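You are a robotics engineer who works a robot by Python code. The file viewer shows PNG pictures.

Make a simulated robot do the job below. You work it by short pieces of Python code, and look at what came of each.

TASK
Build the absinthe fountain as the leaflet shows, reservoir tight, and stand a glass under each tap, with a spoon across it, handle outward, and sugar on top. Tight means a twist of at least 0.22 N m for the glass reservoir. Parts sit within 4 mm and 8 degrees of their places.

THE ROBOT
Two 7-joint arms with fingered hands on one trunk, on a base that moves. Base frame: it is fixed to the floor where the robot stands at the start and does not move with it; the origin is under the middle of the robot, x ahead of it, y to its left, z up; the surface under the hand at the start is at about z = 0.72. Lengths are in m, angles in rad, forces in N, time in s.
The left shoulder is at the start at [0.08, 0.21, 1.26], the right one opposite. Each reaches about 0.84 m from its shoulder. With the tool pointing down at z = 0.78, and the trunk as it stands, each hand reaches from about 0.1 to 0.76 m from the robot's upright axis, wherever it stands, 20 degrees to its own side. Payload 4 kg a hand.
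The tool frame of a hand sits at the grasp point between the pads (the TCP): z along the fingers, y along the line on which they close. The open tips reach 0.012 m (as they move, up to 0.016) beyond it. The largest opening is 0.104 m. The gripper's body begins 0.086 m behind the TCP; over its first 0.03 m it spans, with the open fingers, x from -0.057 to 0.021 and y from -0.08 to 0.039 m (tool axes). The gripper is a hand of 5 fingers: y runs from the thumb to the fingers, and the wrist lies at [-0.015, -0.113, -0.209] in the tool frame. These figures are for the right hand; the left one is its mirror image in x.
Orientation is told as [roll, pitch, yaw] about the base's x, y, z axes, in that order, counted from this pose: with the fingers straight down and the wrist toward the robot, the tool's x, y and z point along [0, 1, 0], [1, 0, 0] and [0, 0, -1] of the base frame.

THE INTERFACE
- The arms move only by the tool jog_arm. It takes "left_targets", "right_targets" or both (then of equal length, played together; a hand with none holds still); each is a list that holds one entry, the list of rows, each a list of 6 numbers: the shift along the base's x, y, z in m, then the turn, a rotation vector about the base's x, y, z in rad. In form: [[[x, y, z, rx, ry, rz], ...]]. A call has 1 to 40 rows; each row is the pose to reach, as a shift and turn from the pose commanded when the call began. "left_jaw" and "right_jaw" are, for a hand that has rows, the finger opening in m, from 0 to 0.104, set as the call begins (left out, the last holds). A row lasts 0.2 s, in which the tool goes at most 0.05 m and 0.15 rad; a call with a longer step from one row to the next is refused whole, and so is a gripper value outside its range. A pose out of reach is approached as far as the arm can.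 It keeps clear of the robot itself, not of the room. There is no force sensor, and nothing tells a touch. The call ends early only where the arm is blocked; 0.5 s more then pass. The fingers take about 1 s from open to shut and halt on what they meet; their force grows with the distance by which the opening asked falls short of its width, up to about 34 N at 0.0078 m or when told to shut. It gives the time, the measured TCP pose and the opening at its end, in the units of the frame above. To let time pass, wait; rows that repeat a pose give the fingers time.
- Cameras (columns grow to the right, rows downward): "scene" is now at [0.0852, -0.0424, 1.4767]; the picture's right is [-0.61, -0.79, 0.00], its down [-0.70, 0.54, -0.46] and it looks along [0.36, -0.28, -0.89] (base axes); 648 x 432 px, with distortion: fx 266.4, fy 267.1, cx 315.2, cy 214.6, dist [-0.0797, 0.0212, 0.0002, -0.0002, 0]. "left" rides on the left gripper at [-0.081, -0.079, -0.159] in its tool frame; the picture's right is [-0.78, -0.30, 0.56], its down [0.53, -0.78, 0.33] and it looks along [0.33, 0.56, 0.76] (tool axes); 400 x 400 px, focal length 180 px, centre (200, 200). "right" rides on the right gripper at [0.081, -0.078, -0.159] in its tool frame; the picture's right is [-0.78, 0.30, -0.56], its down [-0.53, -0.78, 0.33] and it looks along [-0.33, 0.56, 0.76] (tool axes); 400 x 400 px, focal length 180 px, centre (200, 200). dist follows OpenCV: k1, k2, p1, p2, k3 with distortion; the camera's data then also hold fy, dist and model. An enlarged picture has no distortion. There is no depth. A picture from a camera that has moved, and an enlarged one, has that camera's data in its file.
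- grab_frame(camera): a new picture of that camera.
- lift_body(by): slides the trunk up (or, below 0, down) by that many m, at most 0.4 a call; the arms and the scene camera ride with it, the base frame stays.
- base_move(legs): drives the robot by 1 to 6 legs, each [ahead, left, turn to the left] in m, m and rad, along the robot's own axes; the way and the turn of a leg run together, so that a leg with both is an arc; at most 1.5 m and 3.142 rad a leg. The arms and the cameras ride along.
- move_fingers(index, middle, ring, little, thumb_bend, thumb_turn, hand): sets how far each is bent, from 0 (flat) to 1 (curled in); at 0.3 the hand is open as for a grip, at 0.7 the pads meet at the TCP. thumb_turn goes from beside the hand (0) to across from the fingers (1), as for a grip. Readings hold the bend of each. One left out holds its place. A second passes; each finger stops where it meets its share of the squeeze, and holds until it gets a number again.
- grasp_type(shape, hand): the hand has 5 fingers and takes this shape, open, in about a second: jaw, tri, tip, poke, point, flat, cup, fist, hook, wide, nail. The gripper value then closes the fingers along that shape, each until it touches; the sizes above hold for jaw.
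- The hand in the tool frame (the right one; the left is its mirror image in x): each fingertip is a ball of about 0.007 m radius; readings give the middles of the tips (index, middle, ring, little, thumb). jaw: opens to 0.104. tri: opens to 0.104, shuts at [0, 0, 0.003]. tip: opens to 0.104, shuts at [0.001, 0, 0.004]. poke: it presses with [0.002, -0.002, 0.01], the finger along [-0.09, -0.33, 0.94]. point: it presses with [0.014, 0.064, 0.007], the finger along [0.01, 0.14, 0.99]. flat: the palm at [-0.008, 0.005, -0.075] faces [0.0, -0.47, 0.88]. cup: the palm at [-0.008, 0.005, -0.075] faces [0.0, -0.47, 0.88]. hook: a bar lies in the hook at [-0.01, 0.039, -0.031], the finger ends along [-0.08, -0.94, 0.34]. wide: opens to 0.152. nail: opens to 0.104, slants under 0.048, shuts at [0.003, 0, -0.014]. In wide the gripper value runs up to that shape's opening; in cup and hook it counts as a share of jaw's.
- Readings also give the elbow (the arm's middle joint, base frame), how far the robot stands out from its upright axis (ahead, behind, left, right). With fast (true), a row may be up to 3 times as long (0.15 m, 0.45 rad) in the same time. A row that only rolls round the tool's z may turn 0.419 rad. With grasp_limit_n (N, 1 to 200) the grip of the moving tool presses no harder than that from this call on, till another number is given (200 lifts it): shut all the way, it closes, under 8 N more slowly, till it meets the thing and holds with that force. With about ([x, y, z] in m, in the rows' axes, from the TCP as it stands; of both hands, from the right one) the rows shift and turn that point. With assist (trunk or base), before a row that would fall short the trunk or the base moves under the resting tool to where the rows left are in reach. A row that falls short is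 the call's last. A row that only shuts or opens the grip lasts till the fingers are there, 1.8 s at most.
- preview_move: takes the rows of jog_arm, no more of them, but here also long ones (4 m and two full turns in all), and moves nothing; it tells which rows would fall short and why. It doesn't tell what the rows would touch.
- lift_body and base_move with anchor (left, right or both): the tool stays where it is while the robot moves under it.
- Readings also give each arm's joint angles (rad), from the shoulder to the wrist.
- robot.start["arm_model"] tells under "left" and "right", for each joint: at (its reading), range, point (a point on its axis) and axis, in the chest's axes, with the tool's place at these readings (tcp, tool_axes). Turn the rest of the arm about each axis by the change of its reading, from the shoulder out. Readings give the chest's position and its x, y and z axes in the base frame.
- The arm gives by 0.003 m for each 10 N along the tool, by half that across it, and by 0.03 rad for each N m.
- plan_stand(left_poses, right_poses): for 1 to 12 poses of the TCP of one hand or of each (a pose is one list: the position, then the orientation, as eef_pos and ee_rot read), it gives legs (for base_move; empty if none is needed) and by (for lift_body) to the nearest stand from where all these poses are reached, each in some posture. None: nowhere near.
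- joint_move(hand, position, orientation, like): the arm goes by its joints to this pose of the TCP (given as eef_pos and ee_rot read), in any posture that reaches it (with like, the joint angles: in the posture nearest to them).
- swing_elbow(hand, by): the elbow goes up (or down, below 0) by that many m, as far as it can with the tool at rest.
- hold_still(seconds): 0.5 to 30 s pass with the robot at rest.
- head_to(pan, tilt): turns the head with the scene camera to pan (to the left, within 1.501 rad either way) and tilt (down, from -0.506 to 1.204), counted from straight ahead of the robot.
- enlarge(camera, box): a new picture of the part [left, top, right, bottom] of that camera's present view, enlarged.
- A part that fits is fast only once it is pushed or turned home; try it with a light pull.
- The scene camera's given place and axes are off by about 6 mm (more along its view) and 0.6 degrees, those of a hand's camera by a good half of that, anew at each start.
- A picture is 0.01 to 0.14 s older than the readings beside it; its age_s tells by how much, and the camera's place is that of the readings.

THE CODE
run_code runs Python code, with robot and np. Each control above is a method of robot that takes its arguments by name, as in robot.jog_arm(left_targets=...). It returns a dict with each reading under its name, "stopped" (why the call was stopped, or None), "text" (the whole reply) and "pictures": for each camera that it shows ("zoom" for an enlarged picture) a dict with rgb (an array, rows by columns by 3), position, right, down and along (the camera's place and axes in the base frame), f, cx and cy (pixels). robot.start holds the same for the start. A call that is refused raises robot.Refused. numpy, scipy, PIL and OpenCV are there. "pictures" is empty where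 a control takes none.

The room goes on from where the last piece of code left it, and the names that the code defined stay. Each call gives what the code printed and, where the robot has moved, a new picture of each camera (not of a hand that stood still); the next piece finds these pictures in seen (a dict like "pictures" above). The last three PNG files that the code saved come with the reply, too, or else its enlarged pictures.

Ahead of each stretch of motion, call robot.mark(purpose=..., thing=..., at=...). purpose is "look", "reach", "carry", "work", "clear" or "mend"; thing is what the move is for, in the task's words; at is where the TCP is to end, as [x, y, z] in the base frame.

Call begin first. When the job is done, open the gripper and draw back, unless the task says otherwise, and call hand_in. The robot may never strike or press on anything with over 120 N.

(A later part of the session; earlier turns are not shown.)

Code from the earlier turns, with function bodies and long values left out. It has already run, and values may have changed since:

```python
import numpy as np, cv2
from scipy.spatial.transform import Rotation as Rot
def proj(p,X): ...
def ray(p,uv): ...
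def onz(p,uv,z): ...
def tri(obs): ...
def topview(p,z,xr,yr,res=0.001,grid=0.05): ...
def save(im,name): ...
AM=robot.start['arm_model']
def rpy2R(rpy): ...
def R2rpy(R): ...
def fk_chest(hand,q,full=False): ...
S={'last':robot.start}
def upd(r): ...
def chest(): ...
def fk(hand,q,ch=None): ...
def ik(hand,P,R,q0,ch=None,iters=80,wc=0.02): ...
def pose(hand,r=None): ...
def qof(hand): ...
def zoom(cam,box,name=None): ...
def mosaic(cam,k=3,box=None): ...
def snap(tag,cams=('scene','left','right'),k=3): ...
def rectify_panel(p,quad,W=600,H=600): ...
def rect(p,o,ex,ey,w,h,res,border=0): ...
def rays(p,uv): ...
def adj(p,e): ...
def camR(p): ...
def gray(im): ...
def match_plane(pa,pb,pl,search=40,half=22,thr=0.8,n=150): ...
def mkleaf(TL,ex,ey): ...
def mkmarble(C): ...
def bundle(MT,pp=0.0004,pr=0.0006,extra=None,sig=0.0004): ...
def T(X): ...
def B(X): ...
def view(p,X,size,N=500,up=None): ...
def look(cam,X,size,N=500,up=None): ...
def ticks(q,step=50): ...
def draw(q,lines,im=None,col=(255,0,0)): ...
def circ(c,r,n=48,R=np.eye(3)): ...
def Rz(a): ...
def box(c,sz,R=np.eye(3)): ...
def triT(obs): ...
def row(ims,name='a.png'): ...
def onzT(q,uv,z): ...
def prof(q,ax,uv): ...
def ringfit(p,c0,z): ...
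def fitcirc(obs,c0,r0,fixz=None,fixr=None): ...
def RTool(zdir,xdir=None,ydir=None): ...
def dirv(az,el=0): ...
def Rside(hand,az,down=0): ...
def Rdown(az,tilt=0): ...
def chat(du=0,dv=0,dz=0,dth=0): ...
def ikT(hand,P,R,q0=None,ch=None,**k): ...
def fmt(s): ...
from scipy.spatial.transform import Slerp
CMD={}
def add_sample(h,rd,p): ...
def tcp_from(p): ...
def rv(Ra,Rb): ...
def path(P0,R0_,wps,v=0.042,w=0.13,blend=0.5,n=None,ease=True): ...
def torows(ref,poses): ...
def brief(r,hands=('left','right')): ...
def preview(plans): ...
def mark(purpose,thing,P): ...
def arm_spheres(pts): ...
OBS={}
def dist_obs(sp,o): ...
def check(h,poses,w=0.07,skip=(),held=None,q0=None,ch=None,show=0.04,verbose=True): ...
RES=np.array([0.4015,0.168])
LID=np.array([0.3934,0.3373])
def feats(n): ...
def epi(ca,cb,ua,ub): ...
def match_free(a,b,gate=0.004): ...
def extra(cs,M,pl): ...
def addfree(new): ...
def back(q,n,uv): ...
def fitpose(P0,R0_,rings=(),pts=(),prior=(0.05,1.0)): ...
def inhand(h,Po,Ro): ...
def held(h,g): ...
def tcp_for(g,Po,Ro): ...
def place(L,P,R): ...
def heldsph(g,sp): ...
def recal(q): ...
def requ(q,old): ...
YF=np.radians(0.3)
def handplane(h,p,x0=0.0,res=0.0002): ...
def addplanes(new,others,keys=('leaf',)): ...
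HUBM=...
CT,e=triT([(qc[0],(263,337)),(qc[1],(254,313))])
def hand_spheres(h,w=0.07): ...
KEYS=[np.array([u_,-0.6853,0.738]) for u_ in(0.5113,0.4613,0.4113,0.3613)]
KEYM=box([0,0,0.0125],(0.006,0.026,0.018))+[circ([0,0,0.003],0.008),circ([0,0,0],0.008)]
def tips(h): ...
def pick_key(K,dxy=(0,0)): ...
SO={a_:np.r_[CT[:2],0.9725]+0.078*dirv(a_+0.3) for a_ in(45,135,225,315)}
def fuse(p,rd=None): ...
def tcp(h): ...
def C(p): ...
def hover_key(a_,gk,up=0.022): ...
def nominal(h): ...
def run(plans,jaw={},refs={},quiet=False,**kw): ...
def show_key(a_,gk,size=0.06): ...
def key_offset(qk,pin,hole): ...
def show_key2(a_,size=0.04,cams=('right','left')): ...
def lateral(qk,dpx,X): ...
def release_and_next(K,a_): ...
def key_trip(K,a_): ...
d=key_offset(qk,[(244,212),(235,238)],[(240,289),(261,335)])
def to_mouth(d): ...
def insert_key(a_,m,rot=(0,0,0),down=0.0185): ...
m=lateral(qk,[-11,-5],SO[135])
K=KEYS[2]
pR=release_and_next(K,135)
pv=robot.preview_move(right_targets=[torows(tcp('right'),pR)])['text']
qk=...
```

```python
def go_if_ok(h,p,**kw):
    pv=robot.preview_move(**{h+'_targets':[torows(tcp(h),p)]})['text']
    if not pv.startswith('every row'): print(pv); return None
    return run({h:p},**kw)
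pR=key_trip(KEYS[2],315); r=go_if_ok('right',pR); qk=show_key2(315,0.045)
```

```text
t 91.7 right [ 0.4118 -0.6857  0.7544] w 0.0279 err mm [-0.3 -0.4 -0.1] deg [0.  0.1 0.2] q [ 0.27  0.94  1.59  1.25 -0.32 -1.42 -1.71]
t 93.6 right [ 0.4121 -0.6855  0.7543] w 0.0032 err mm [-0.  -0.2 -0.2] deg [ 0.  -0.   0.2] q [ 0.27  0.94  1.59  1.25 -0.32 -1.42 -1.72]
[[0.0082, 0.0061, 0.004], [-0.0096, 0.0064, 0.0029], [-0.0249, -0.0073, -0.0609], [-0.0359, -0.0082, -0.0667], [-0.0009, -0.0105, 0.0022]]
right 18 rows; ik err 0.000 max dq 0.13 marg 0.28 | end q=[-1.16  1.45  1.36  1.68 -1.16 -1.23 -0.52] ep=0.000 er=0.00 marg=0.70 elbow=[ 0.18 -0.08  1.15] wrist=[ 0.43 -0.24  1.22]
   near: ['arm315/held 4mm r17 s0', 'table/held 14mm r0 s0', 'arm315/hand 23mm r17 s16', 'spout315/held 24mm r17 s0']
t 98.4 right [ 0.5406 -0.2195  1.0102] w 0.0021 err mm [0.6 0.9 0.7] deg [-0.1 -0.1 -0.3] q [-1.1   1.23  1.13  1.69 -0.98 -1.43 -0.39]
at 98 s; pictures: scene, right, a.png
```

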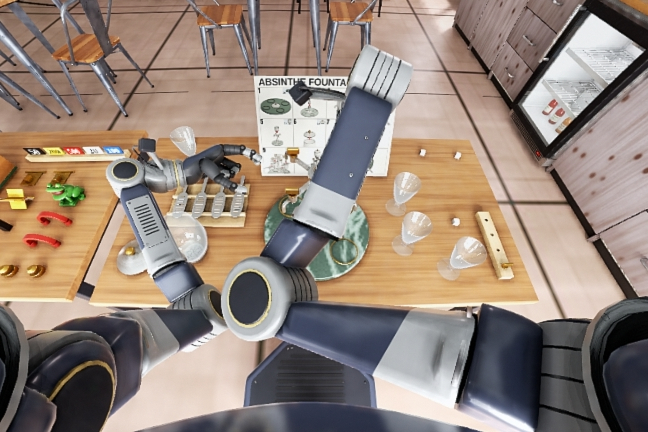

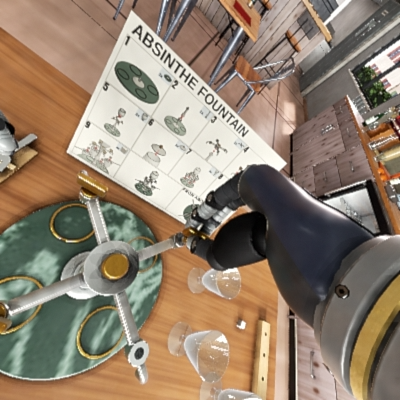

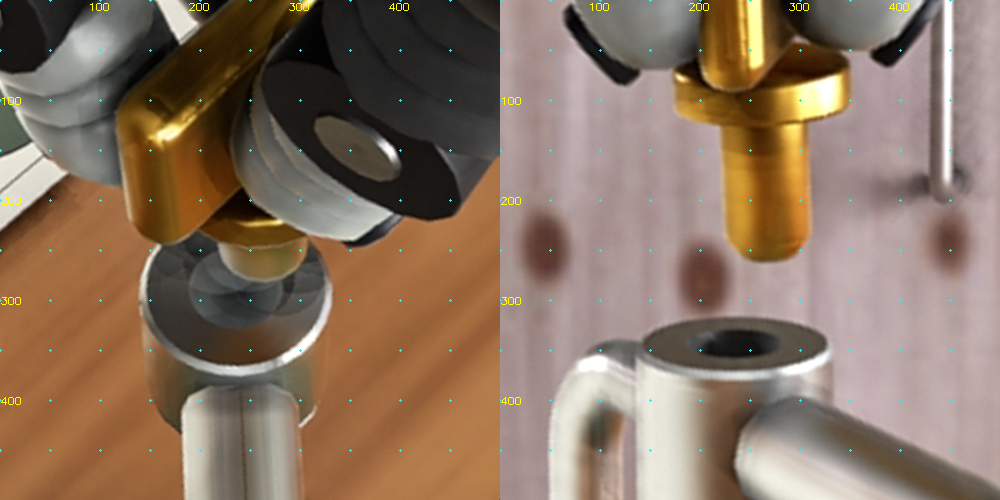

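```python
d=key_offset(qk,[(264,247),(267,237)],[(235,290),(234,343)])
def to_mouth(d,rot=(0,0,0)):
    Pk,Rk=CMD['right']; Q=Rot.from_rotvec(np.radians(rot)).as_matrix(); tip=np.array([0,0,-0.029])
    return run({'right':path(Pk,Rk,[(Pk+tip-Q@tip+[d[0],d[1],d[2]+0.004],Q@Rk)],n=2)},refs={'right':(Pk,Rk)})
r=to_mouth(d,(0,-2,0)); qk=show_key2(315,0.04)
```

```text
pin [ 0.5387 -0.221   0.9817] [0.1205 0.1205] hole [ 0.5416 -0.2201  0.9718] [0.1244 0.1244] move [ 2.8679  0.8313 -9.9378]
t 99.3 right [ 0.5429 -0.2183  1.0038] w 0.0021 err mm [1.  1.2 0.2] deg [ 0.3 -0.1 -0.4] q [-1.12  1.2   1.14  1.72 -0.94 -1.4  -0.4 ]
at 99 s; pictures: scene, right, a.png
```

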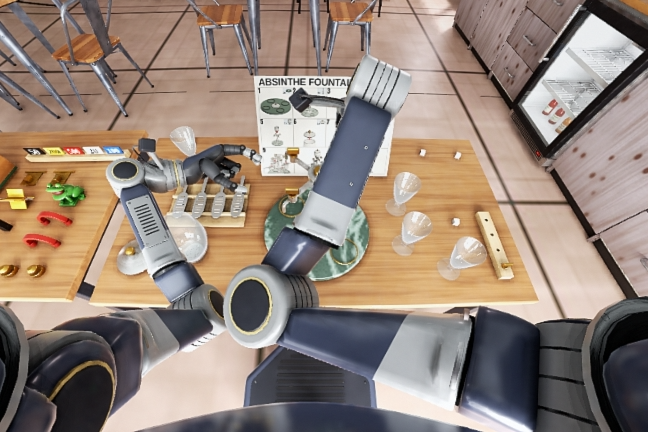

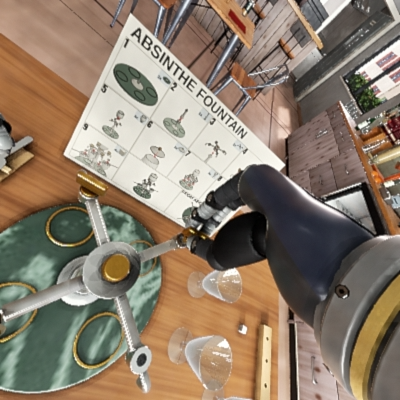

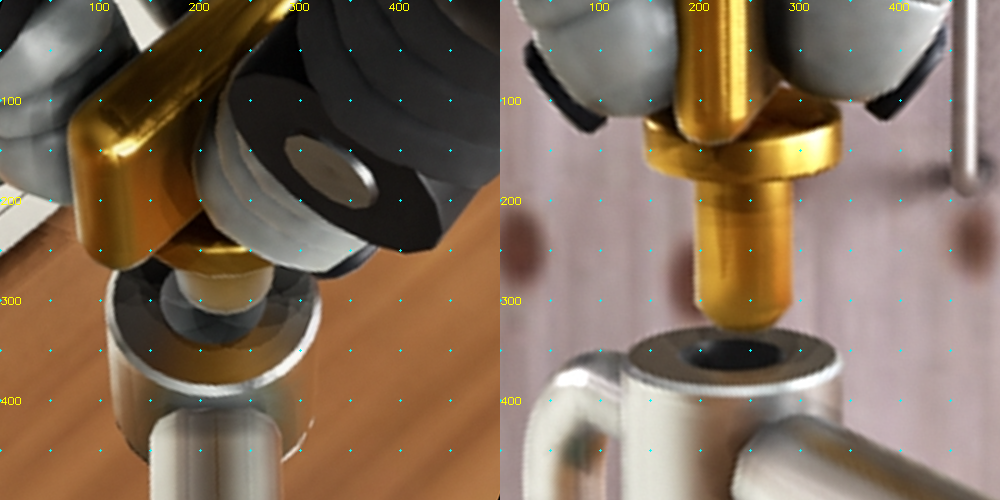

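```python
m=lateral(qk,[-11,-12],SO[315]); qk=insert_key(315,m,down=0.0185)
```

```text
lateral mm [0.9018 0.3797] cond 3.6
t 100.7 right [ 0.5427 -0.2201  0.9869] w 0.0021 err mm [-0.1 -0.9  1.9] deg [ 0.1 -0.1 -0.3] q [-1.13  1.15  1.17  1.72 -0.91 -1.36 -0.39]
at 101 s; pictures: scene, right, a.png
```

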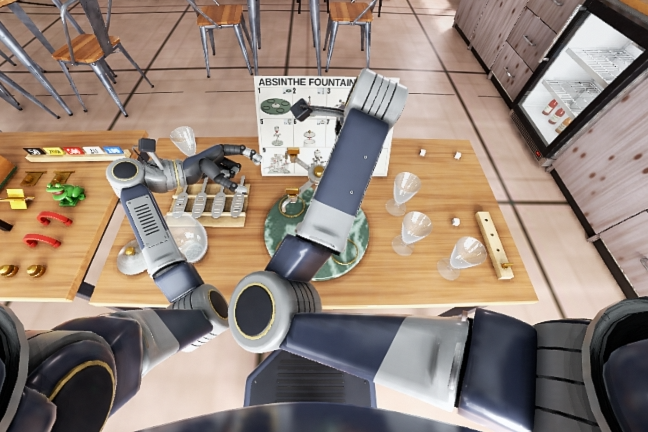

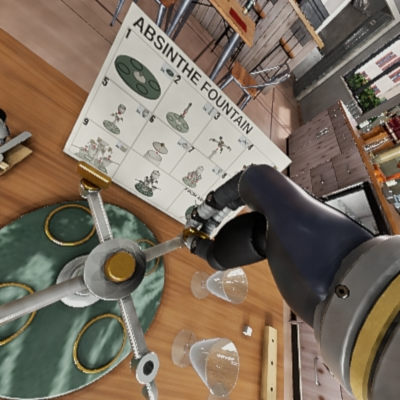

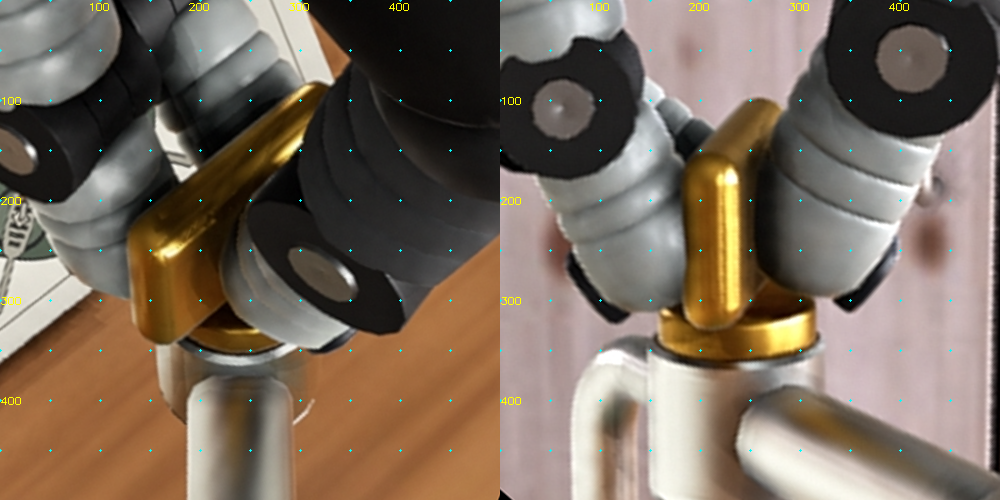

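```python
K=KEYS[3]; pR=release_and_next(K,315)
mark('reach','tap key',np.r_[K[:2],0.7545]); r=go_if_ok('right',pR)
qk=[look(c,K+[0,0,0.02],0.08,450) for c in('right',)]; q3=look('scene',np.r_[CT[:2],0.98],0.2,450)
row([draw(q,place(KEYM,K,np.eye(3))+tips('right'),ticks(q)) for q in qk]+[q3['rgb']],'a.png')
```

```text
right 19 rows; ik err 0.000 max dq 0.14 marg 0.34 | end q=[ 0.3   1.    1.67  1.4  -0.39 -1.56 -1.84] ep=0.000 er=0.00 marg=0.45 elbow=[ 0.33 -0.41  1.03] wrist=[ 0.25 -0.7   0.99]
   near: ['key315/hand 5mm r0 s16', 'keys/hand 8mm r18 s16', 'arm315/hand 11mm r0 s16', 'spout315/hand 19mm r0 s4']
t 105.9 right [ 0.3605 -0.6858  0.7807] w 0.0275 err mm [-0.8 -0.5 -1.3] deg [ 0.1 -0.1  0.1] q [ 0.29  0.94  1.61  1.42 -0.32 -1.59 -1.8 ]
at 106 s; pictures: scene, right, a.png
```

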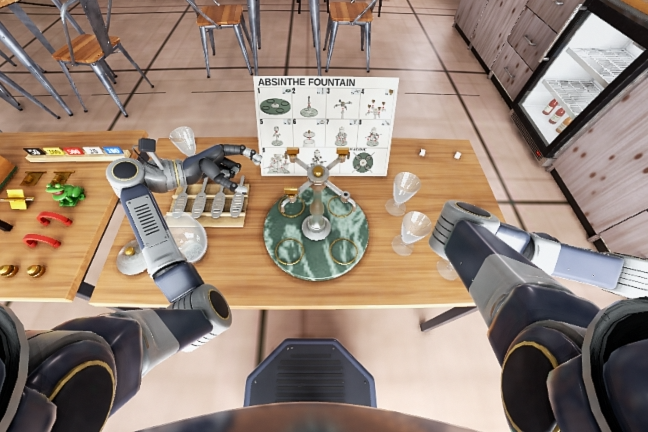

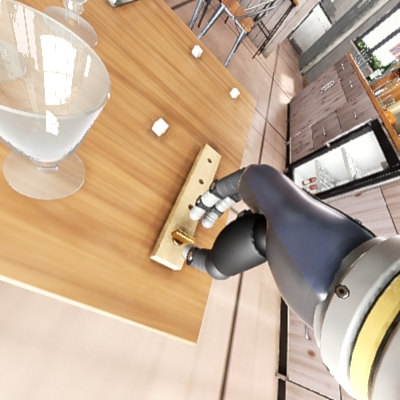

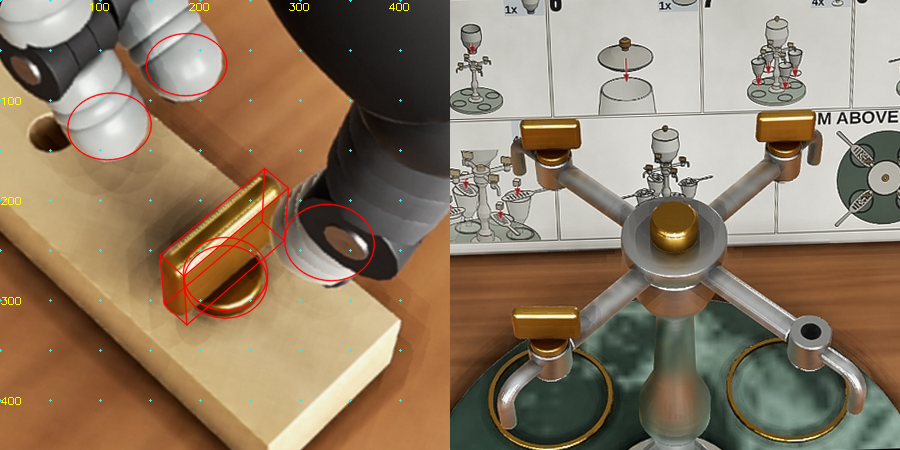

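```python
SO[225]=onzT(q3,(359,331),0.972); print(SO[225])
pR=key_trip(KEYS[3],225); r=go_if_ok('right',pR); qk=show_key2(225,0.045)
```

```text
[ 0.43   -0.2201  0.972 ]
t 107.5 right [ 0.3637 -0.6861  0.7559] w 0.0275 err mm [ 1.6 -0.8  1.4] deg [ 0.  -0.1  0.1] q [ 0.3   0.9   1.62  1.35 -0.28 -1.53 -1.81]
t 109.2 right [ 0.3635 -0.6862  0.7557] w 0.0007 err mm [ 1.4 -0.9  1.2] deg [ 0.1 -0.1  0.1] q [ 0.3   0.9   1.62  1.35 -0.28 -1.53 -1.81]
[[0.009, 0.0052, 0.0041], [-0.0082, 0.0069, 0.0046], [-0.0237, -0.0078, -0.0603], [-0.0356, -0.0079, -0.0658], [0.0001, -0.0101, 0.003]]
right 18 rows; ik err 0.000 max dq 0.18 marg 0.18 | end q=[-1.49  1.38  1.33  2.08 -1.18 -1.32 -0.56] ep=0.000 er=0.00 marg=0.38 elbow=[ 0.09 -0.06  1.13] wrist=[ 0.32 -0.24  1.22]
   near: ['arm225/held 4mm r17 s0', 'table/held 15mm r0 s0', 'arm225/hand 23mm r17 s16', 'spout225/held 23mm r17 s0']
t 113.6 right [ 0.4299 -0.2189  1.0084] w 0.0005 err mm [-0.   1.2 -0.6] deg [-0.3  0.3  0. ] q [-1.44  1.22  1.22  2.08 -1.09 -1.48 -0.48]
at 114 s; pictures: scene, right, a.png
```

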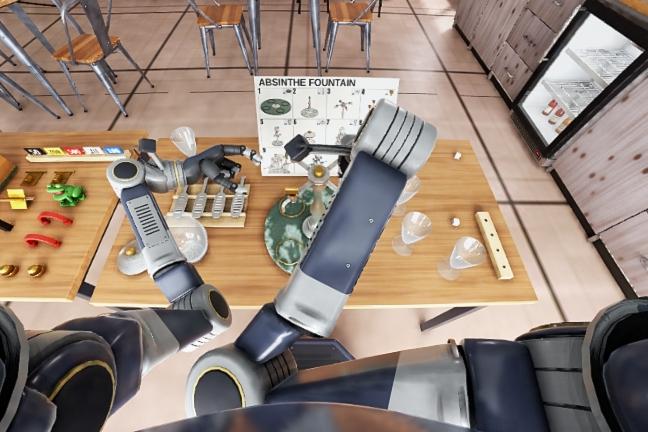

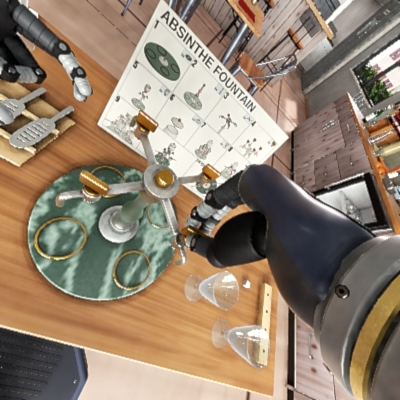

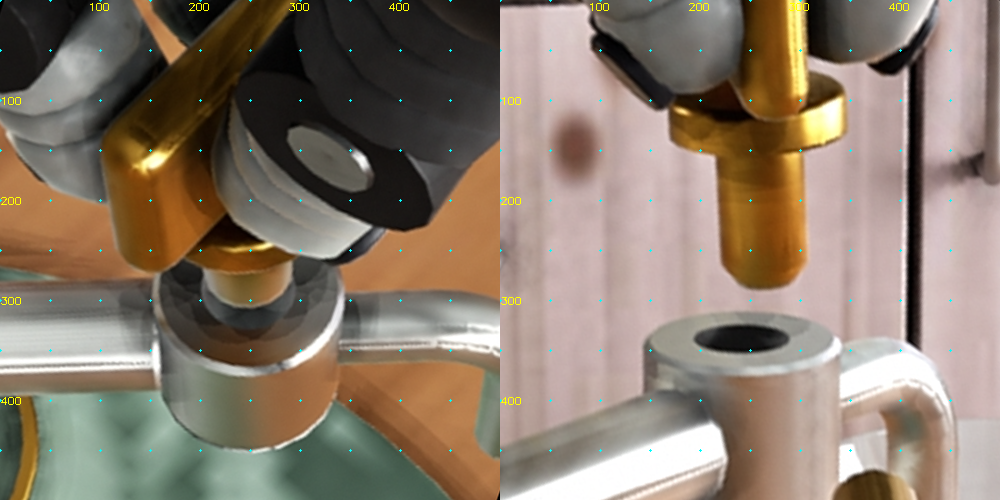

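```python
d=key_offset(qk,[(248,273),(263,262)],[(249,290),(242,338)])
r=to_mouth(d,(0,-1.5,-4)); qk=show_key2(225,0.04)
```

```text
pin [ 0.4288 -0.2186  0.9793] [0.0863 0.0863] hole [ 0.4306 -0.2206  0.9715] [0.0199 0.0199] move [ 1.8018 -2.0694 -7.7243]
t 114.3 right [ 0.4306 -0.221   1.0052] w 0.0005 err mm [-0.4  1.2 -0. ] deg [-0.4  0.  -0.2] q [-1.48  1.18  1.23  2.1  -1.11 -1.42 -0.38]
at 114 s; pictures: scene, right, a.png
```

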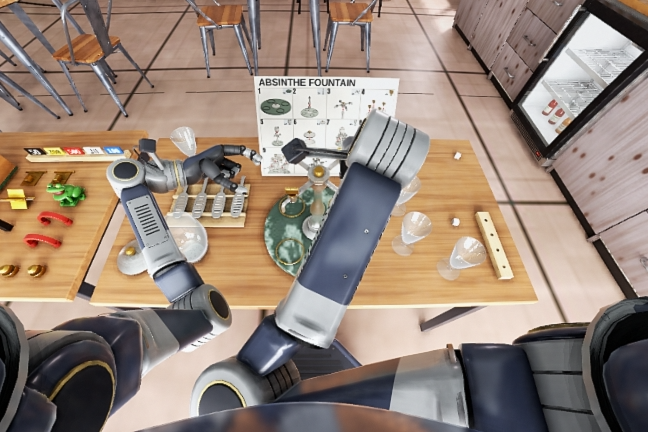

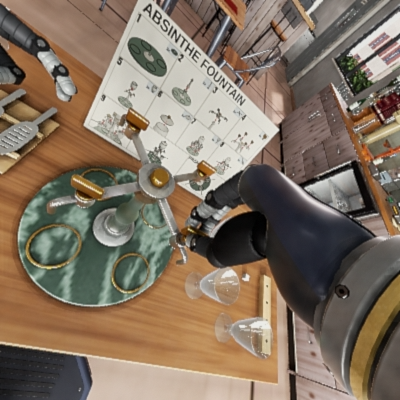

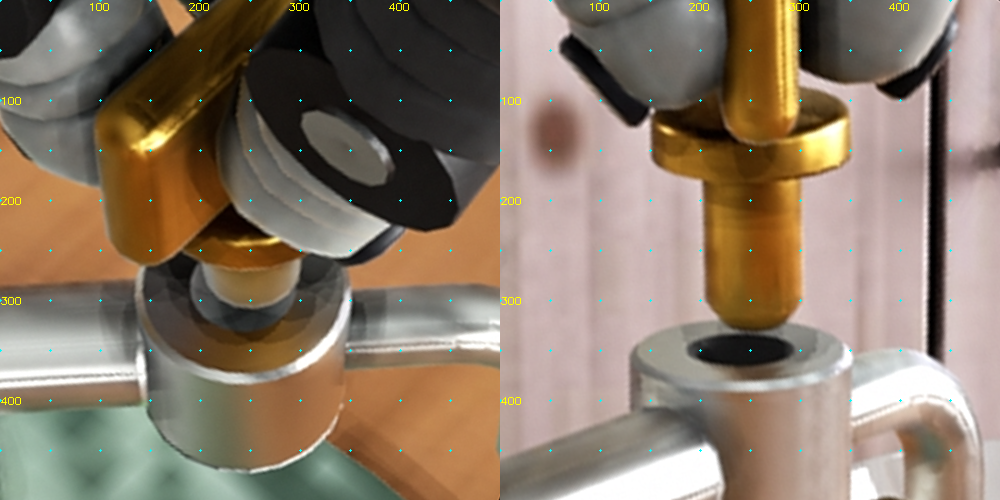

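```python
m=lateral(qk,[-8,-12],SO[225]); qk=insert_key(225,m,down=0.018)
```

```text
lateral mm [ 0.962 -0.092] cond 2.4
t 115.7 right [ 0.4306 -0.2215  0.9894] w 0.0005 err mm [-1.3  0.7  2.1] deg [-0.3 -0.  -0.3] q [-1.5   1.15  1.28  2.09 -1.07 -1.38 -0.37]
at 116 s; pictures: scene, right, a.png
```

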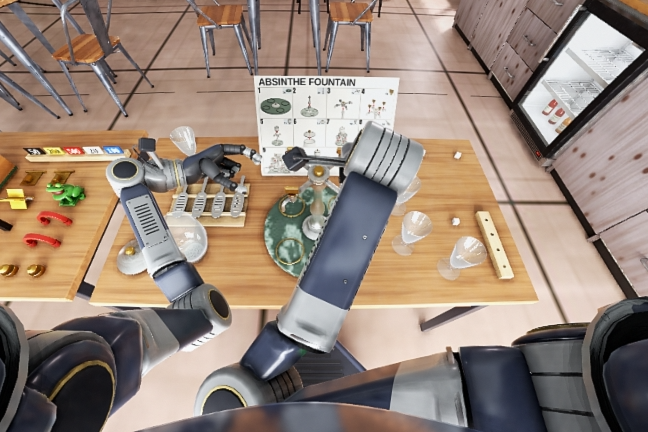

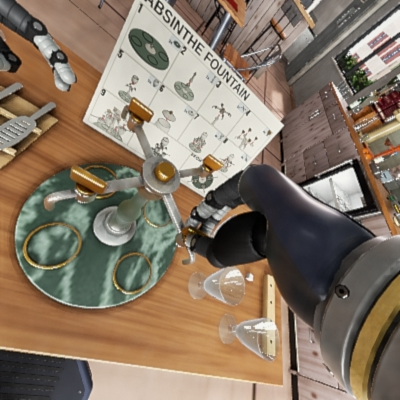

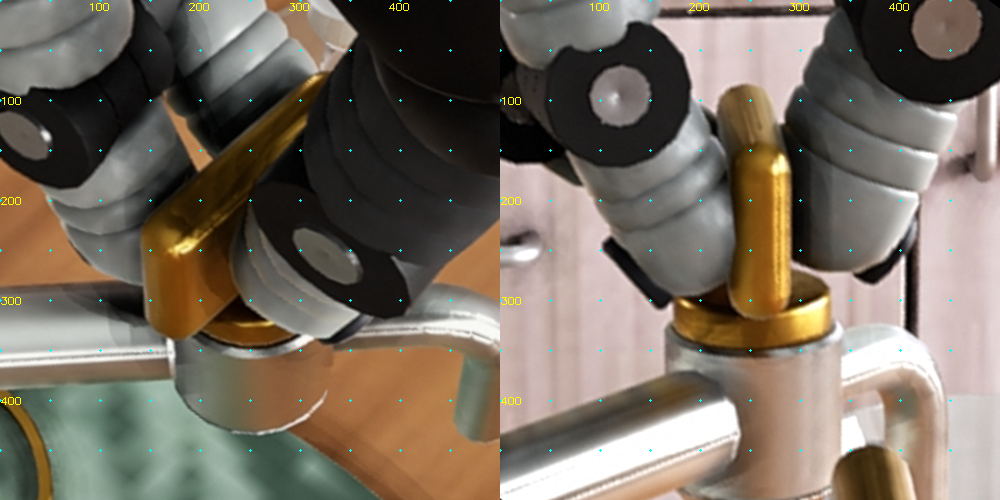

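```python
print(S['last']['trunk travel left (down, up)'])
rng=np.random.default_rng(0)
def best_ik(h,P,R,ch=None,n=8,q0=None):
    lo,hi=np.array(AM[h]['range']).T; out=[]
    for i in range(n):
        q=(qof(h) if q0 is None else q0)+(rng.normal(0,0.6,7) if i else 0)
        s=ikT(h,P,R,q,ch)
        if s['ep']<0.001 and s['er']<0.01: out.append(s)
    return max(out,key=lambda s:s['marg']) if out else None
for dz in(0.12,0.2,0.27):
    ch=chat(dz=dz); print('trunk',dz,'pick',fmt(ikT('left',np.r_[RES,0.855],Rdown(0),np.array([0.3,0.3,-0.3,1.5,0,-1.5,0]),ch)))
    s0=ikT('left',np.r_[CT[:2],1.11],Rdown(-30),np.array([-0.7,0.6,0,1.6,-0.3,-1.8,0.3]),ch)
    for sg in(1,-1):
        q=s0['q']
        for az in range(-30,-30+sg*240,sg*15):
            s=ikT('left',np.r_[CT[:2],1.11],Rdown(az),q,ch,iters=40)
            if s['ep']>0.001 or s['er']>0.01: break
            q=s['q']
            if az%45==0: print('  ',az,fmt(s))
        print('   limit',az)
```

```text
[-0.565, 0.275]
trunk 0.12 pick q=[ 0.62 -0.12 -0.08  1.79  0.33 -1.12 -0.6 ] ep=0.000 er=0.00 marg=0.77 elbow=[0.03 0.03 1.01] wrist=[0.29 0.18 1.06]
   0 q=[-1.01  0.81  0.51  1.72 -0.68 -1.75  0.16] ep=0.000 er=0.00 marg=0.26 elbow=[ 0.18 -0.12  1.09] wrist=[ 0.37 -0.15  1.32]
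   45 q=[-1.36  1.22  1.08  1.4  -1.61 -1.54  0.84] ep=0.000 er=0.00 marg=0.47 elbow=[ 0.12 -0.21  1.2 ] wrist=[ 0.39 -0.24  1.32]
   90 q=[-1.17  1.48  1.35  0.92 -2.01 -1.83  1.71] ep=0.000 er=0.00 marg=0.18 elbow=[ 0.18 -0.22  1.28] wrist=[ 0.47 -0.28  1.32]
   135 q=[-0.73  1.79  2.55  0.5  -2.77 -1.99  2.79] ep=0.001 er=0.00 marg=0.02 elbow=[ 0.29 -0.14  1.39] wrist=[ 0.55 -0.26  1.32]
   limit 150
   -45 q=[-0.38  0.74 -0.    1.71  0.24 -1.84 -0.25] ep=0.000 er=0.00 marg=0.17 elbow=[ 0.25 -0.01  1.07] wrist=[ 0.42 -0.07  1.32]
   -90 q=[ 0.31  1.18 -1.01  1.39  1.44 -1.49 -0.65] ep=0.000 er=0.00 marg=0.52 elbow=[0.34 0.16 1.19] wrist=[ 0.5  -0.05  1.32]
   -135 q=[ 0.12  1.43 -1.25  0.91  1.92 -1.73 -1.5 ] ep=0.000 er=0.00 marg=0.28 elbow=[0.37 0.12 1.26] wrist=[ 0.58 -0.1   1.32]
   -180 q=[-0.22  1.69 -2.02  0.48  2.44 -1.99 -2.41] ep=0.000 er=0.00 marg=0.02 elbow=[0.37 0.02 1.35] wrist=[ 0.6  -0.18  1.32]
   limit -195
trunk 0.2 pick q=[ 0.59 -0.13 -0.06  1.53  0.4  -0.87 -0.71] ep=0.000 er=0.00 marg=1.02 elbow=[0.03 0.03 1.1 ] wrist=[0.29 0.18 1.06]
   0 q=[-0.77  0.54  0.19  1.69 -0.44 -1.64  0.43] ep=0.000 er=0.00 marg=0.37 elbow=[ 0.18 -0.04  1.12] wrist=[ 0.37 -0.15  1.32]
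   45 q=[-1.29  0.92  0.92  1.37 -1.31 -1.6   0.98] ep=0.000 er=0.00 marg=0.41 elbow=[ 0.13 -0.16  1.2 ] wrist=[ 0.39 -0.24  1.32]
   90 q=[-1.16  1.32  1.37  0.89 -1.88 -1.75  1.81] ep=0.000 er=0.00 marg=0.26 elbow=[ 0.18 -0.21  1.31] wrist=[ 0.47 -0.28  1.32]
   135 q=[-0.8   1.51  1.85  0.44 -2.06 -1.99  2.7 ] ep=0.000 er=0.00 marg=0.02 elbow=[ 0.27 -0.17  1.38] wrist=[ 0.55 -0.26  1.32]
   limit 165
   -45 q=[-0.41  0.54  0.04  1.68  0.22 -1.61 -0.32] ep=0.000 er=0.00 marg=0.39 elbow=[0.2  0.01 1.12] wrist=[ 0.42 -0.07  1.32]
   -90 q=[ 0.17  0.85 -0.72  1.36  1.08 -1.58 -0.83] ep=0.000 er=0.00 marg=0.42 elbow=[0.29 0.11 1.18] wrist=[ 0.5  -0.05  1.32]
   -135 q=[ 0.11  1.28 -1.26  0.88  1.8  -1.65 -1.6 ] ep=0.000 er=0.00 marg=0.36 elbow=[0.36 0.11 1.3 ] wrist=[ 0.58 -0.1   1.32]
   -180 q=[-0.22  1.42 -1.45  0.43  1.81 -1.99 -2.41] ep=0.000 er=0.00 marg=0.02 elbow=[0.37 0.02 1.34] wrist=[ 0.6  -0.18  1.32]
   limit -225
trunk 0.27 pick q=[ 0.57 -0.08 -0.04  1.25  0.51 -0.66 -0.85] ep=0.000 er=0.00 marg=1.07 elbow=[0.04 0.04 1.16] wrist=[0.29 0.18 1.06]
   0 q=[-0.68  0.4   0.07  1.6  -0.39 -1.46  0.55] ep=0.000 er=0.00 marg=0.55 elbow=[0.15 0.   1.18] wrist=[ 0.37 -0.15  1.32]
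   45 q=[-1.13  0.68  0.61  1.29 -1.01 -1.64  1.19] ep=0.000 er=0.00 marg=0.36 elbow=[ 0.14 -0.1   1.22] wrist=[ 0.39 -0.24  1.32]
   90 q=[-1.12  1.18  1.32  0.79 -1.73 -1.69  1.92] ep=0.000 er=0.00 marg=0.31 elbow=[ 0.18 -0.19  1.34] wrist=[ 0.47 -0.28  1.32]
   135 q=[-0.72  1.31  1.47  0.26 -1.62 -1.96  2.8 ] ep=0.000 er=0.00 marg=0.05 elbow=[ 0.28 -0.14  1.38] wrist=[ 0.55 -0.26  1.32]
   limit 150
   -45 q=[-0.45  0.4   0.08  1.6   0.22 -1.4  -0.39] ep=0.000 er=0.00 marg=0.60 elbow=[0.17 0.02 1.18] wrist=[ 0.42 -0.07  1.32]
   -90 q=[-0.03  0.65 -0.38  1.28  0.82 -1.58 -1.06] ep=0.000 er=0.00 marg=0.42 elbow=[0.25 0.06 1.21] wrist=[ 0.5  -0.05  1.32]
   -135 q=[ 0.06  1.13 -1.16  0.78  1.61 -1.61 -1.71] ep=0.000 er=0.00 marg=0.39 elbow=[0.35 0.1  1.32] wrist=[ 0.58 -0.1   1.32]
   -180 q=[-0.31  1.3  -1.34  0.25  1.63 -1.91 -2.55] ep=0.000 er=0.00 marg=0.10 elbow=[ 0.36 -0.01  1.37] wrist=[ 0.6  -0.18  1.32]
   limit -210
at 116 s; pictures: none, as the robot has not moved
```

```python
OBS['key225']=('box',SO[225]+[0,0,0.011],(0.008,0.026,0.022),np.eye(3)); del OBS['keys']; OBS['rack']=('box',np.array([0.436,-0.685,0.729]),(0.212,0.036,0.018),np.eye(3))
ch=chat(dz=0.24)
for P_,az,dn in[([0.50,-0.35,0.97],100,20),([0.50,-0.35,0.99],100,15)]: print(fmt(best_ik('right',np.array(P_),Rside('right',az,dn),ch)))
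print(fmt(best_ik('left',np.r_[LID,0.765],Rdown(0),ch)))
mark('clear','tap key',SO[225]+[0,0,0.26])
Pk,Rk=CMD['right']; r=run({'right':[(Pk+[0,0,0.0015],Rk)]},refs={'right':(Pk,Rk)},jaw={'right':0.028})
r=upd(robot.lift_body(by=0.24)); brief(r); print(r['chest position'])
q3=look('scene',np.r_[CT[:2],0.98],0.2,600); 
qr=[look('scene',np.r_[RES,0.80],0.2,600),look('left',np.r_[RES,0.80],0.2,600)]; row([q3['rgb']]+[ticks(q) for q in qr],'a.png')
```

```text
q=[ 0.3   0.59  0.77  0.5   0.75 -1.59 -0.82] ep=0.000 er=0.00 marg=0.41 elbow=[ 0.23 -0.39  1.17] wrist=[ 0.42 -0.57  1.03]
q=[ 0.32  0.6   0.75  0.49  0.8  -1.65 -0.76] ep=0.000 er=0.00 marg=0.36 elbow=[ 0.23 -0.39  1.17] wrist=[ 0.42 -0.57  1.03]
q=[ 0.69  0.48  0.84  0.46  0.42 -0.77 -1.78] ep=0.000 er=0.00 marg=0.42 elbow=[0.19 0.13 1.16] wrist=[0.28 0.35 0.97]
t 116.3 right [ 0.4309 -0.2214  0.9897] w 0.0035 err mm [-1.1  0.8  1. ] deg [-0.3  0.1 -0.2] q [-1.5   1.16  1.28  2.1  -1.08 -1.39 -0.38]
t 120.2 stopped: None
  left [ 0.5018 -0.0088  1.19  ] w 0.0753 tri q [0.016, 0.463, 0.552, 1.44, 1.091, -1.766, 0.003] elbow [0.2  0.05 1.15]
  right [ 0.4323 -0.2206  1.2286] w 0.0269 tri q [-1.499, 1.161, 1.274, 2.094, -1.082, -1.391, -0.375] elbow [ 0.08 -0.09  1.3 ]
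[-0.0581, -0.1347, 1.4281]
at 120 s; pictures: scene, right, left, a.png
```

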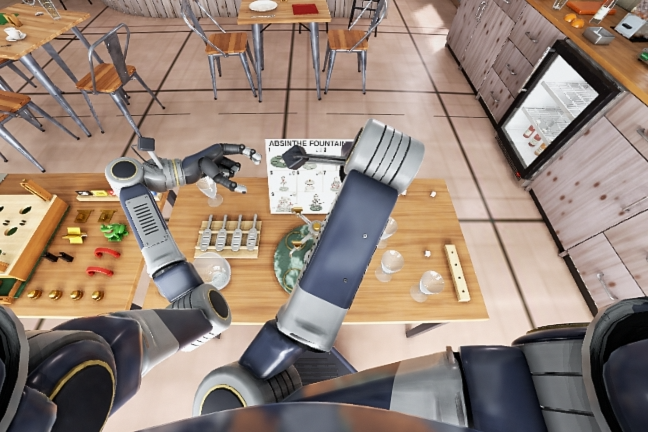

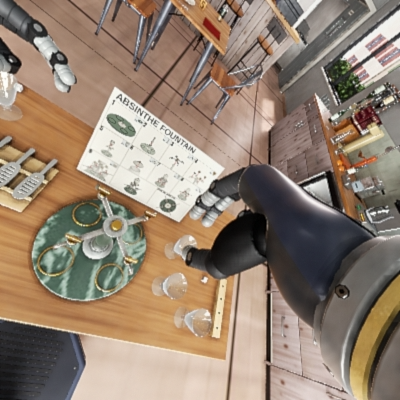

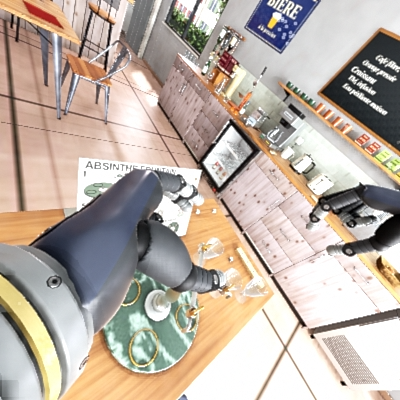

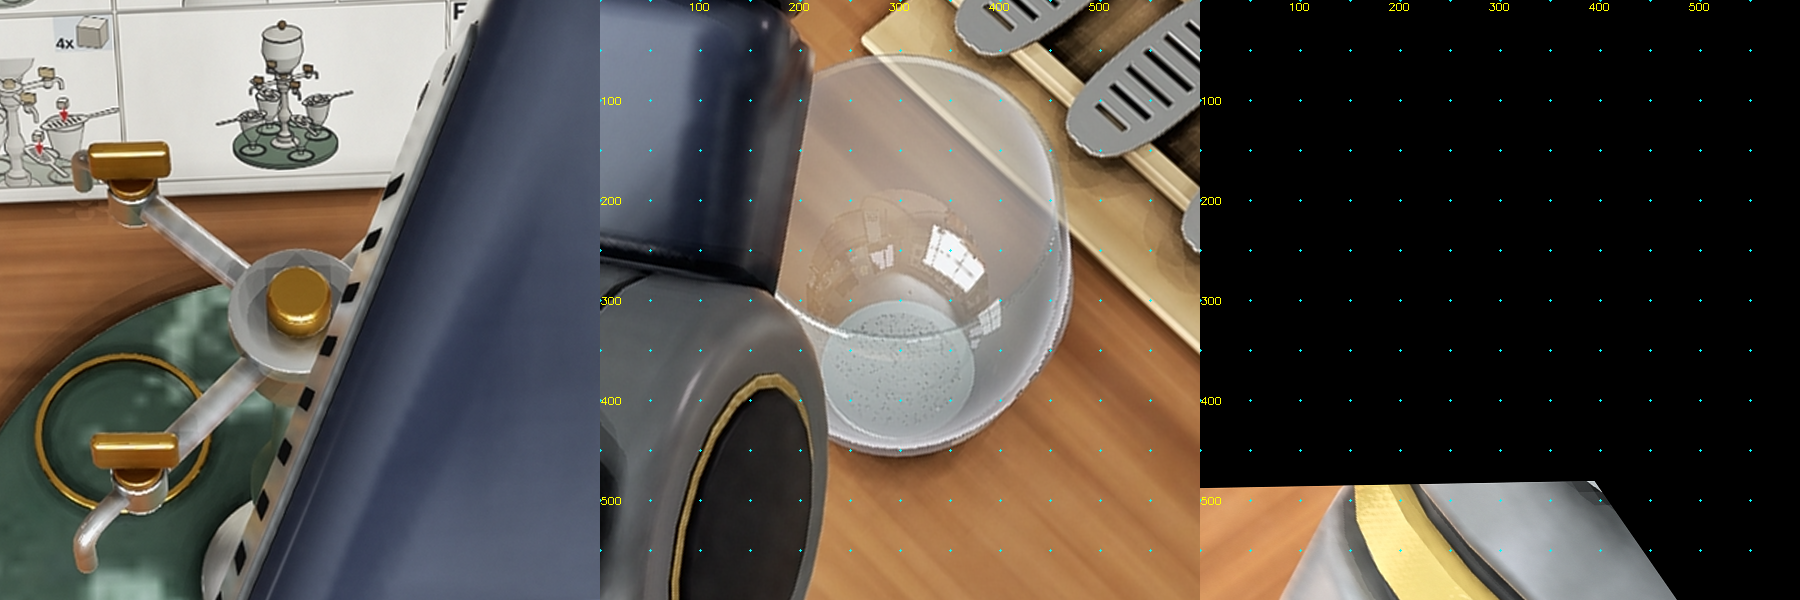

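```python
qq=[look(c,np.r_[CT[:2],0.98],0.22,700) for c in('left','right')]; row([q['rgb'] for q in qq],'a.png')
RESM=[circ([0,0,0.151],0.0502),circ([0,0,0.0235],0.0269),circ([0,0,0],0.0235),circ([0,0,0.115],0.056),circ([0,0,0.088],0.056)]
qr=[view(C(n),np.r_[RES,0.80],0.2,600) for n in('s2_scene','s0_left','s1_left')]; row([draw(q,place(RESM[:3],np.r_[RES,0.7195],np.eye(3)),ticks(q)) for q in qr],'b.png')
```

```text
at 120 s; pictures: a.png, b.png
```

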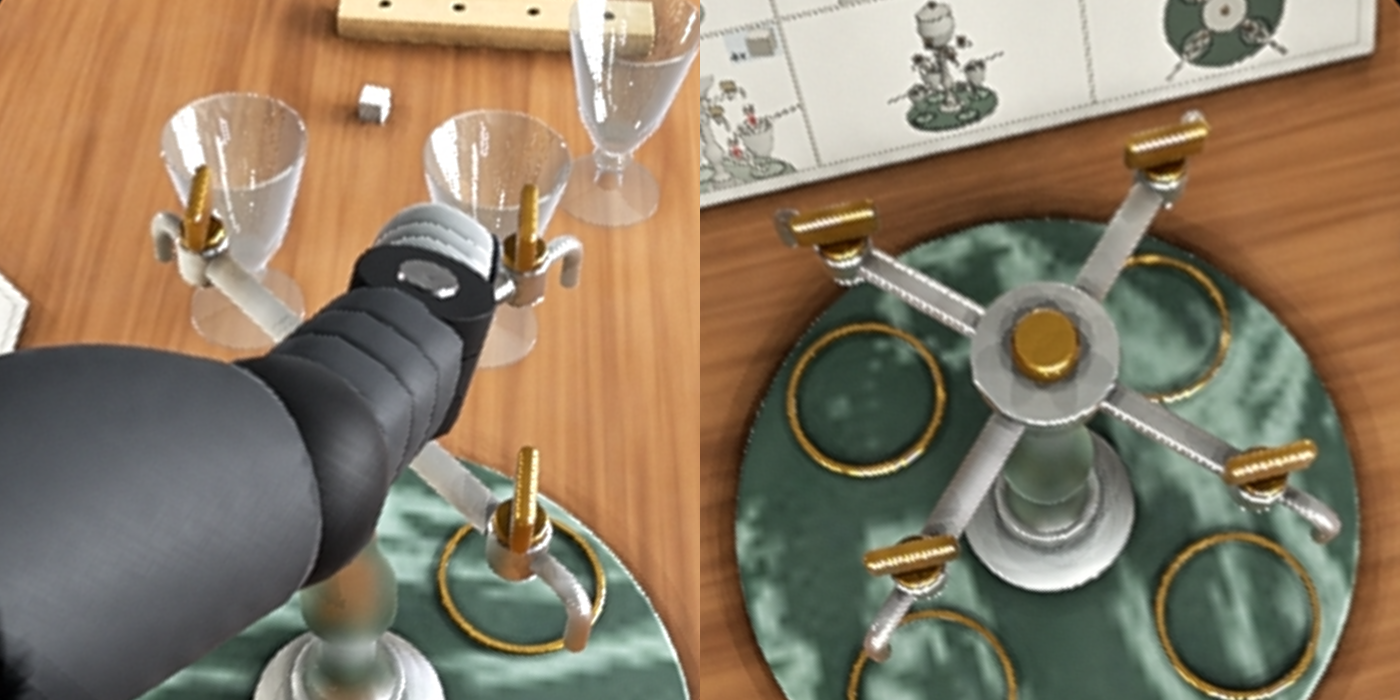

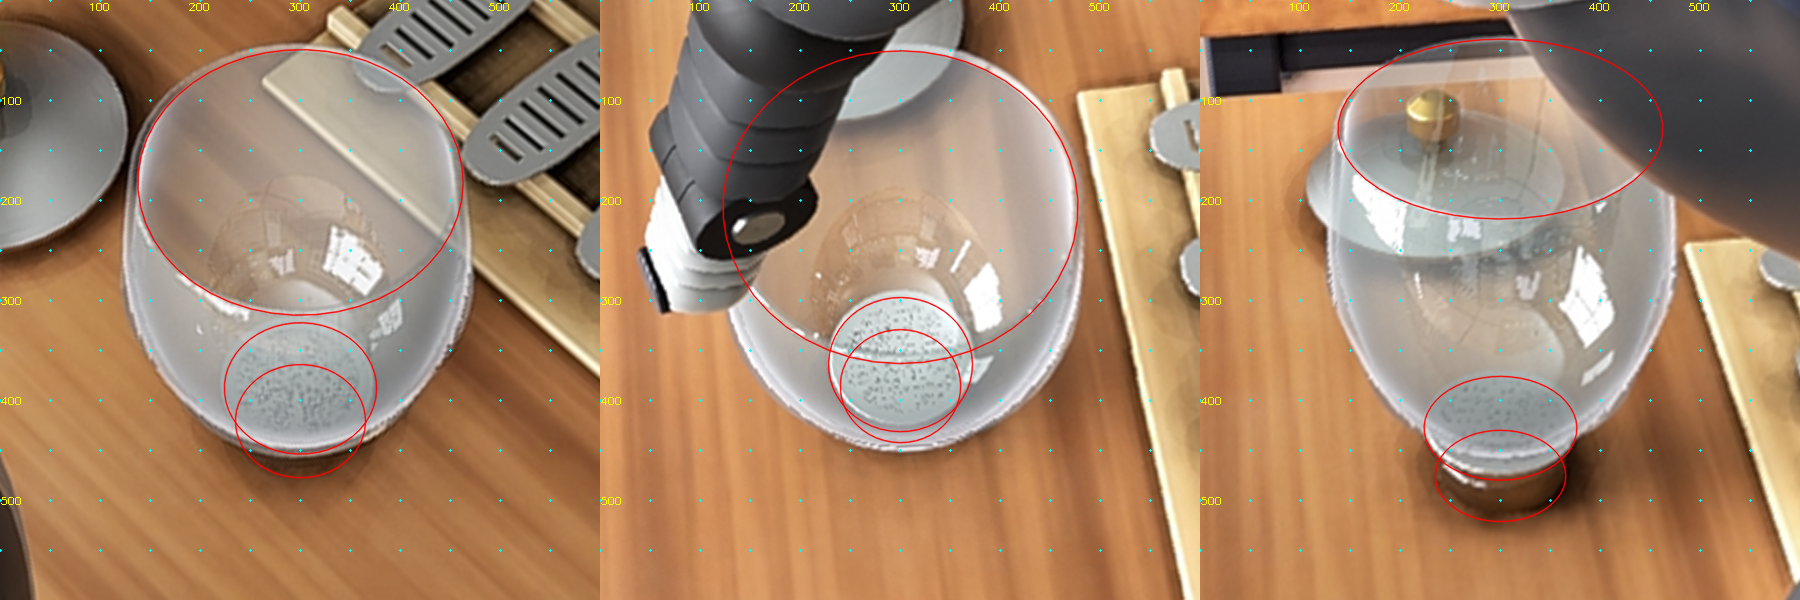

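```python
RES=np.array([0.4025,0.170]); OBS['res']=('cyl',RES,0.056,0.72,0.871)
AZ0=70; Rp=Rdown(AZ0); GR=np.r_[RES,0.851]-0.006*Rp[:,0]
P,R=tcp('left'); pL=path(P,R,[(GR+[0,0,0.15],Rp),(GR+[0,0,0.06],Rp)],n=17); q=check('left',pL,w=0.13); check('left',[(GR,Rp)]*2,w=0.13,q0=q,skip=('res',))
P,R=tcp('right'); Rw=Rside('right',100,20); pR=path(P,R,[([0.47,-0.35,1.12],Slerp([0,1],Rot.from_matrix([R,Rw]))(0.6).as_matrix()),([0.50,-0.35,0.97],Rw)],n=17); check('right',pR,w=0.03,show=0.06)
preview({'left':pL,'right':pR})
```

```text
left 17 rows; ik err 0.000 max dq 0.18 marg 0.30 | end q=[ 0.23 -0.02 -0.21  1.5  -0.63 -1.28  1.33] ep=0.000 er=0.00 marg=0.73 elbow=[0.05 0.06 1.13] wrist=[0.36 0.07 1.12]
   near: ['res/hand 31mm r16 s16']
left 2 rows; ik err 0.000 max dq 0.22 marg 0.88 | end q=[ 0.23  0.   -0.21  1.28 -0.68 -1.12  1.47] ep=0.000 er=0.00 marg=0.88 elbow=[0.06 0.06 1.13] wrist=[0.36 0.07 1.06]
   near: []
right 17 rows; ik err 0.000 max dq 0.23 marg 0.19 | end q=[ 0.17  0.74  1.53  0.52  0.08 -1.68 -0.96] ep=0.000 er=0.00 marg=0.33 elbow=[ 0.28 -0.37  1.21] wrist=[ 0.42 -0.57  1.03]
   near: []
17 rows: every row is in reach
left fingertips at the last pose, as now bent (base frame): [[0.477, 0.005, 0.907], [0.465, 0.017, 0.908], [0.417, -0.007, 0.967], [0.408, 0.0, 0.973], [0.408, -0.052, 0.908]]
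right fingertips at the last pose, as now bent (base frame): [[0.329, -0.525, 0.978], [0.328, -0.531, 0.962], [0.285, -0.583, 0.966], [0.282, -0.593, 0.958], [0.286, -0.518, 0.97]]
at 120 s; pictures: scene
```

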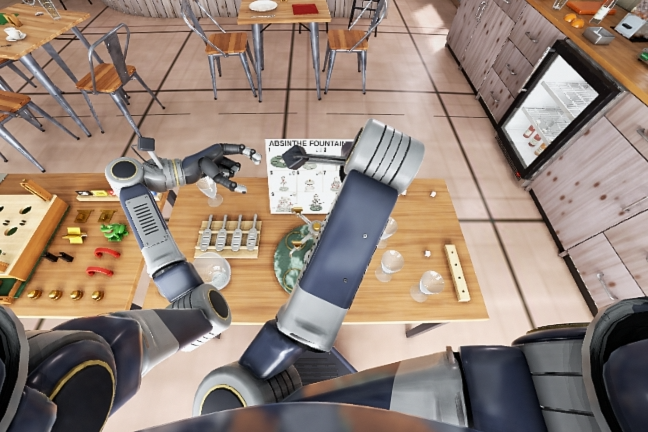

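```python
mark('reach','glass reservoir',GR)
r=upd(robot.grasp_type(shape='wide',hand='left'))
r=run({'left':pL,'right':pR},jaw={'left':0.135}); print(r['left_fingertips'],r['left_bend'])
def tips(h,idx=(0,1,4)):
    P,R=tcp(h); return [circ(P+R@np.array(t),0.007) for t in np.array(S['last'][h+'_fingertips'])[list(idx)]]
qr=[look(c,np.r_[RES,0.84],0.22,700) for c in('left','scene')]; q3=look('right',np.r_[CT[:2],0.98],0.2,700)
row([draw(q,place(RESM[:3],np.r_[RES,0.7195],np.eye(3))+tips('left',range(5)),ticks(q)) for q in qr],'a.png'); row([draw(q3,place(HUBM,np.r_[CT[:2],0.94],Rz(YF)),ticks(q3))],'b.png')
```

```text
t 125.5 left [0.4072 0.1667 0.9113] w 0.134 err mm [-0.9 -1.2  0.3] deg [ 0.2  0.  -0.3] q [-0.26 -0.04  0.26  1.51 -0.62 -1.28  1.34]
t 125.5 right [ 0.4996 -0.3521  0.9719] w 0.0269 err mm [-0.4 -2.1  1.9] deg [-0.   0.3  0. ] q [ 0.17  0.82  1.8   0.55 -0.2  -1.68 -1.04]
[[-0.0062, 0.074, -0.0075], [0.0113, 0.0753, -0.0067], [0.0277, 0.0752, -0.009], [0.0444, 0.0711, -0.0297], [0.0008, -0.0747, -0.0074]] [0.21, 0.21, 0.2, 0.11, 0.0, 1.0]
at 125 s; pictures: scene, right, left, a.png, b.png
```

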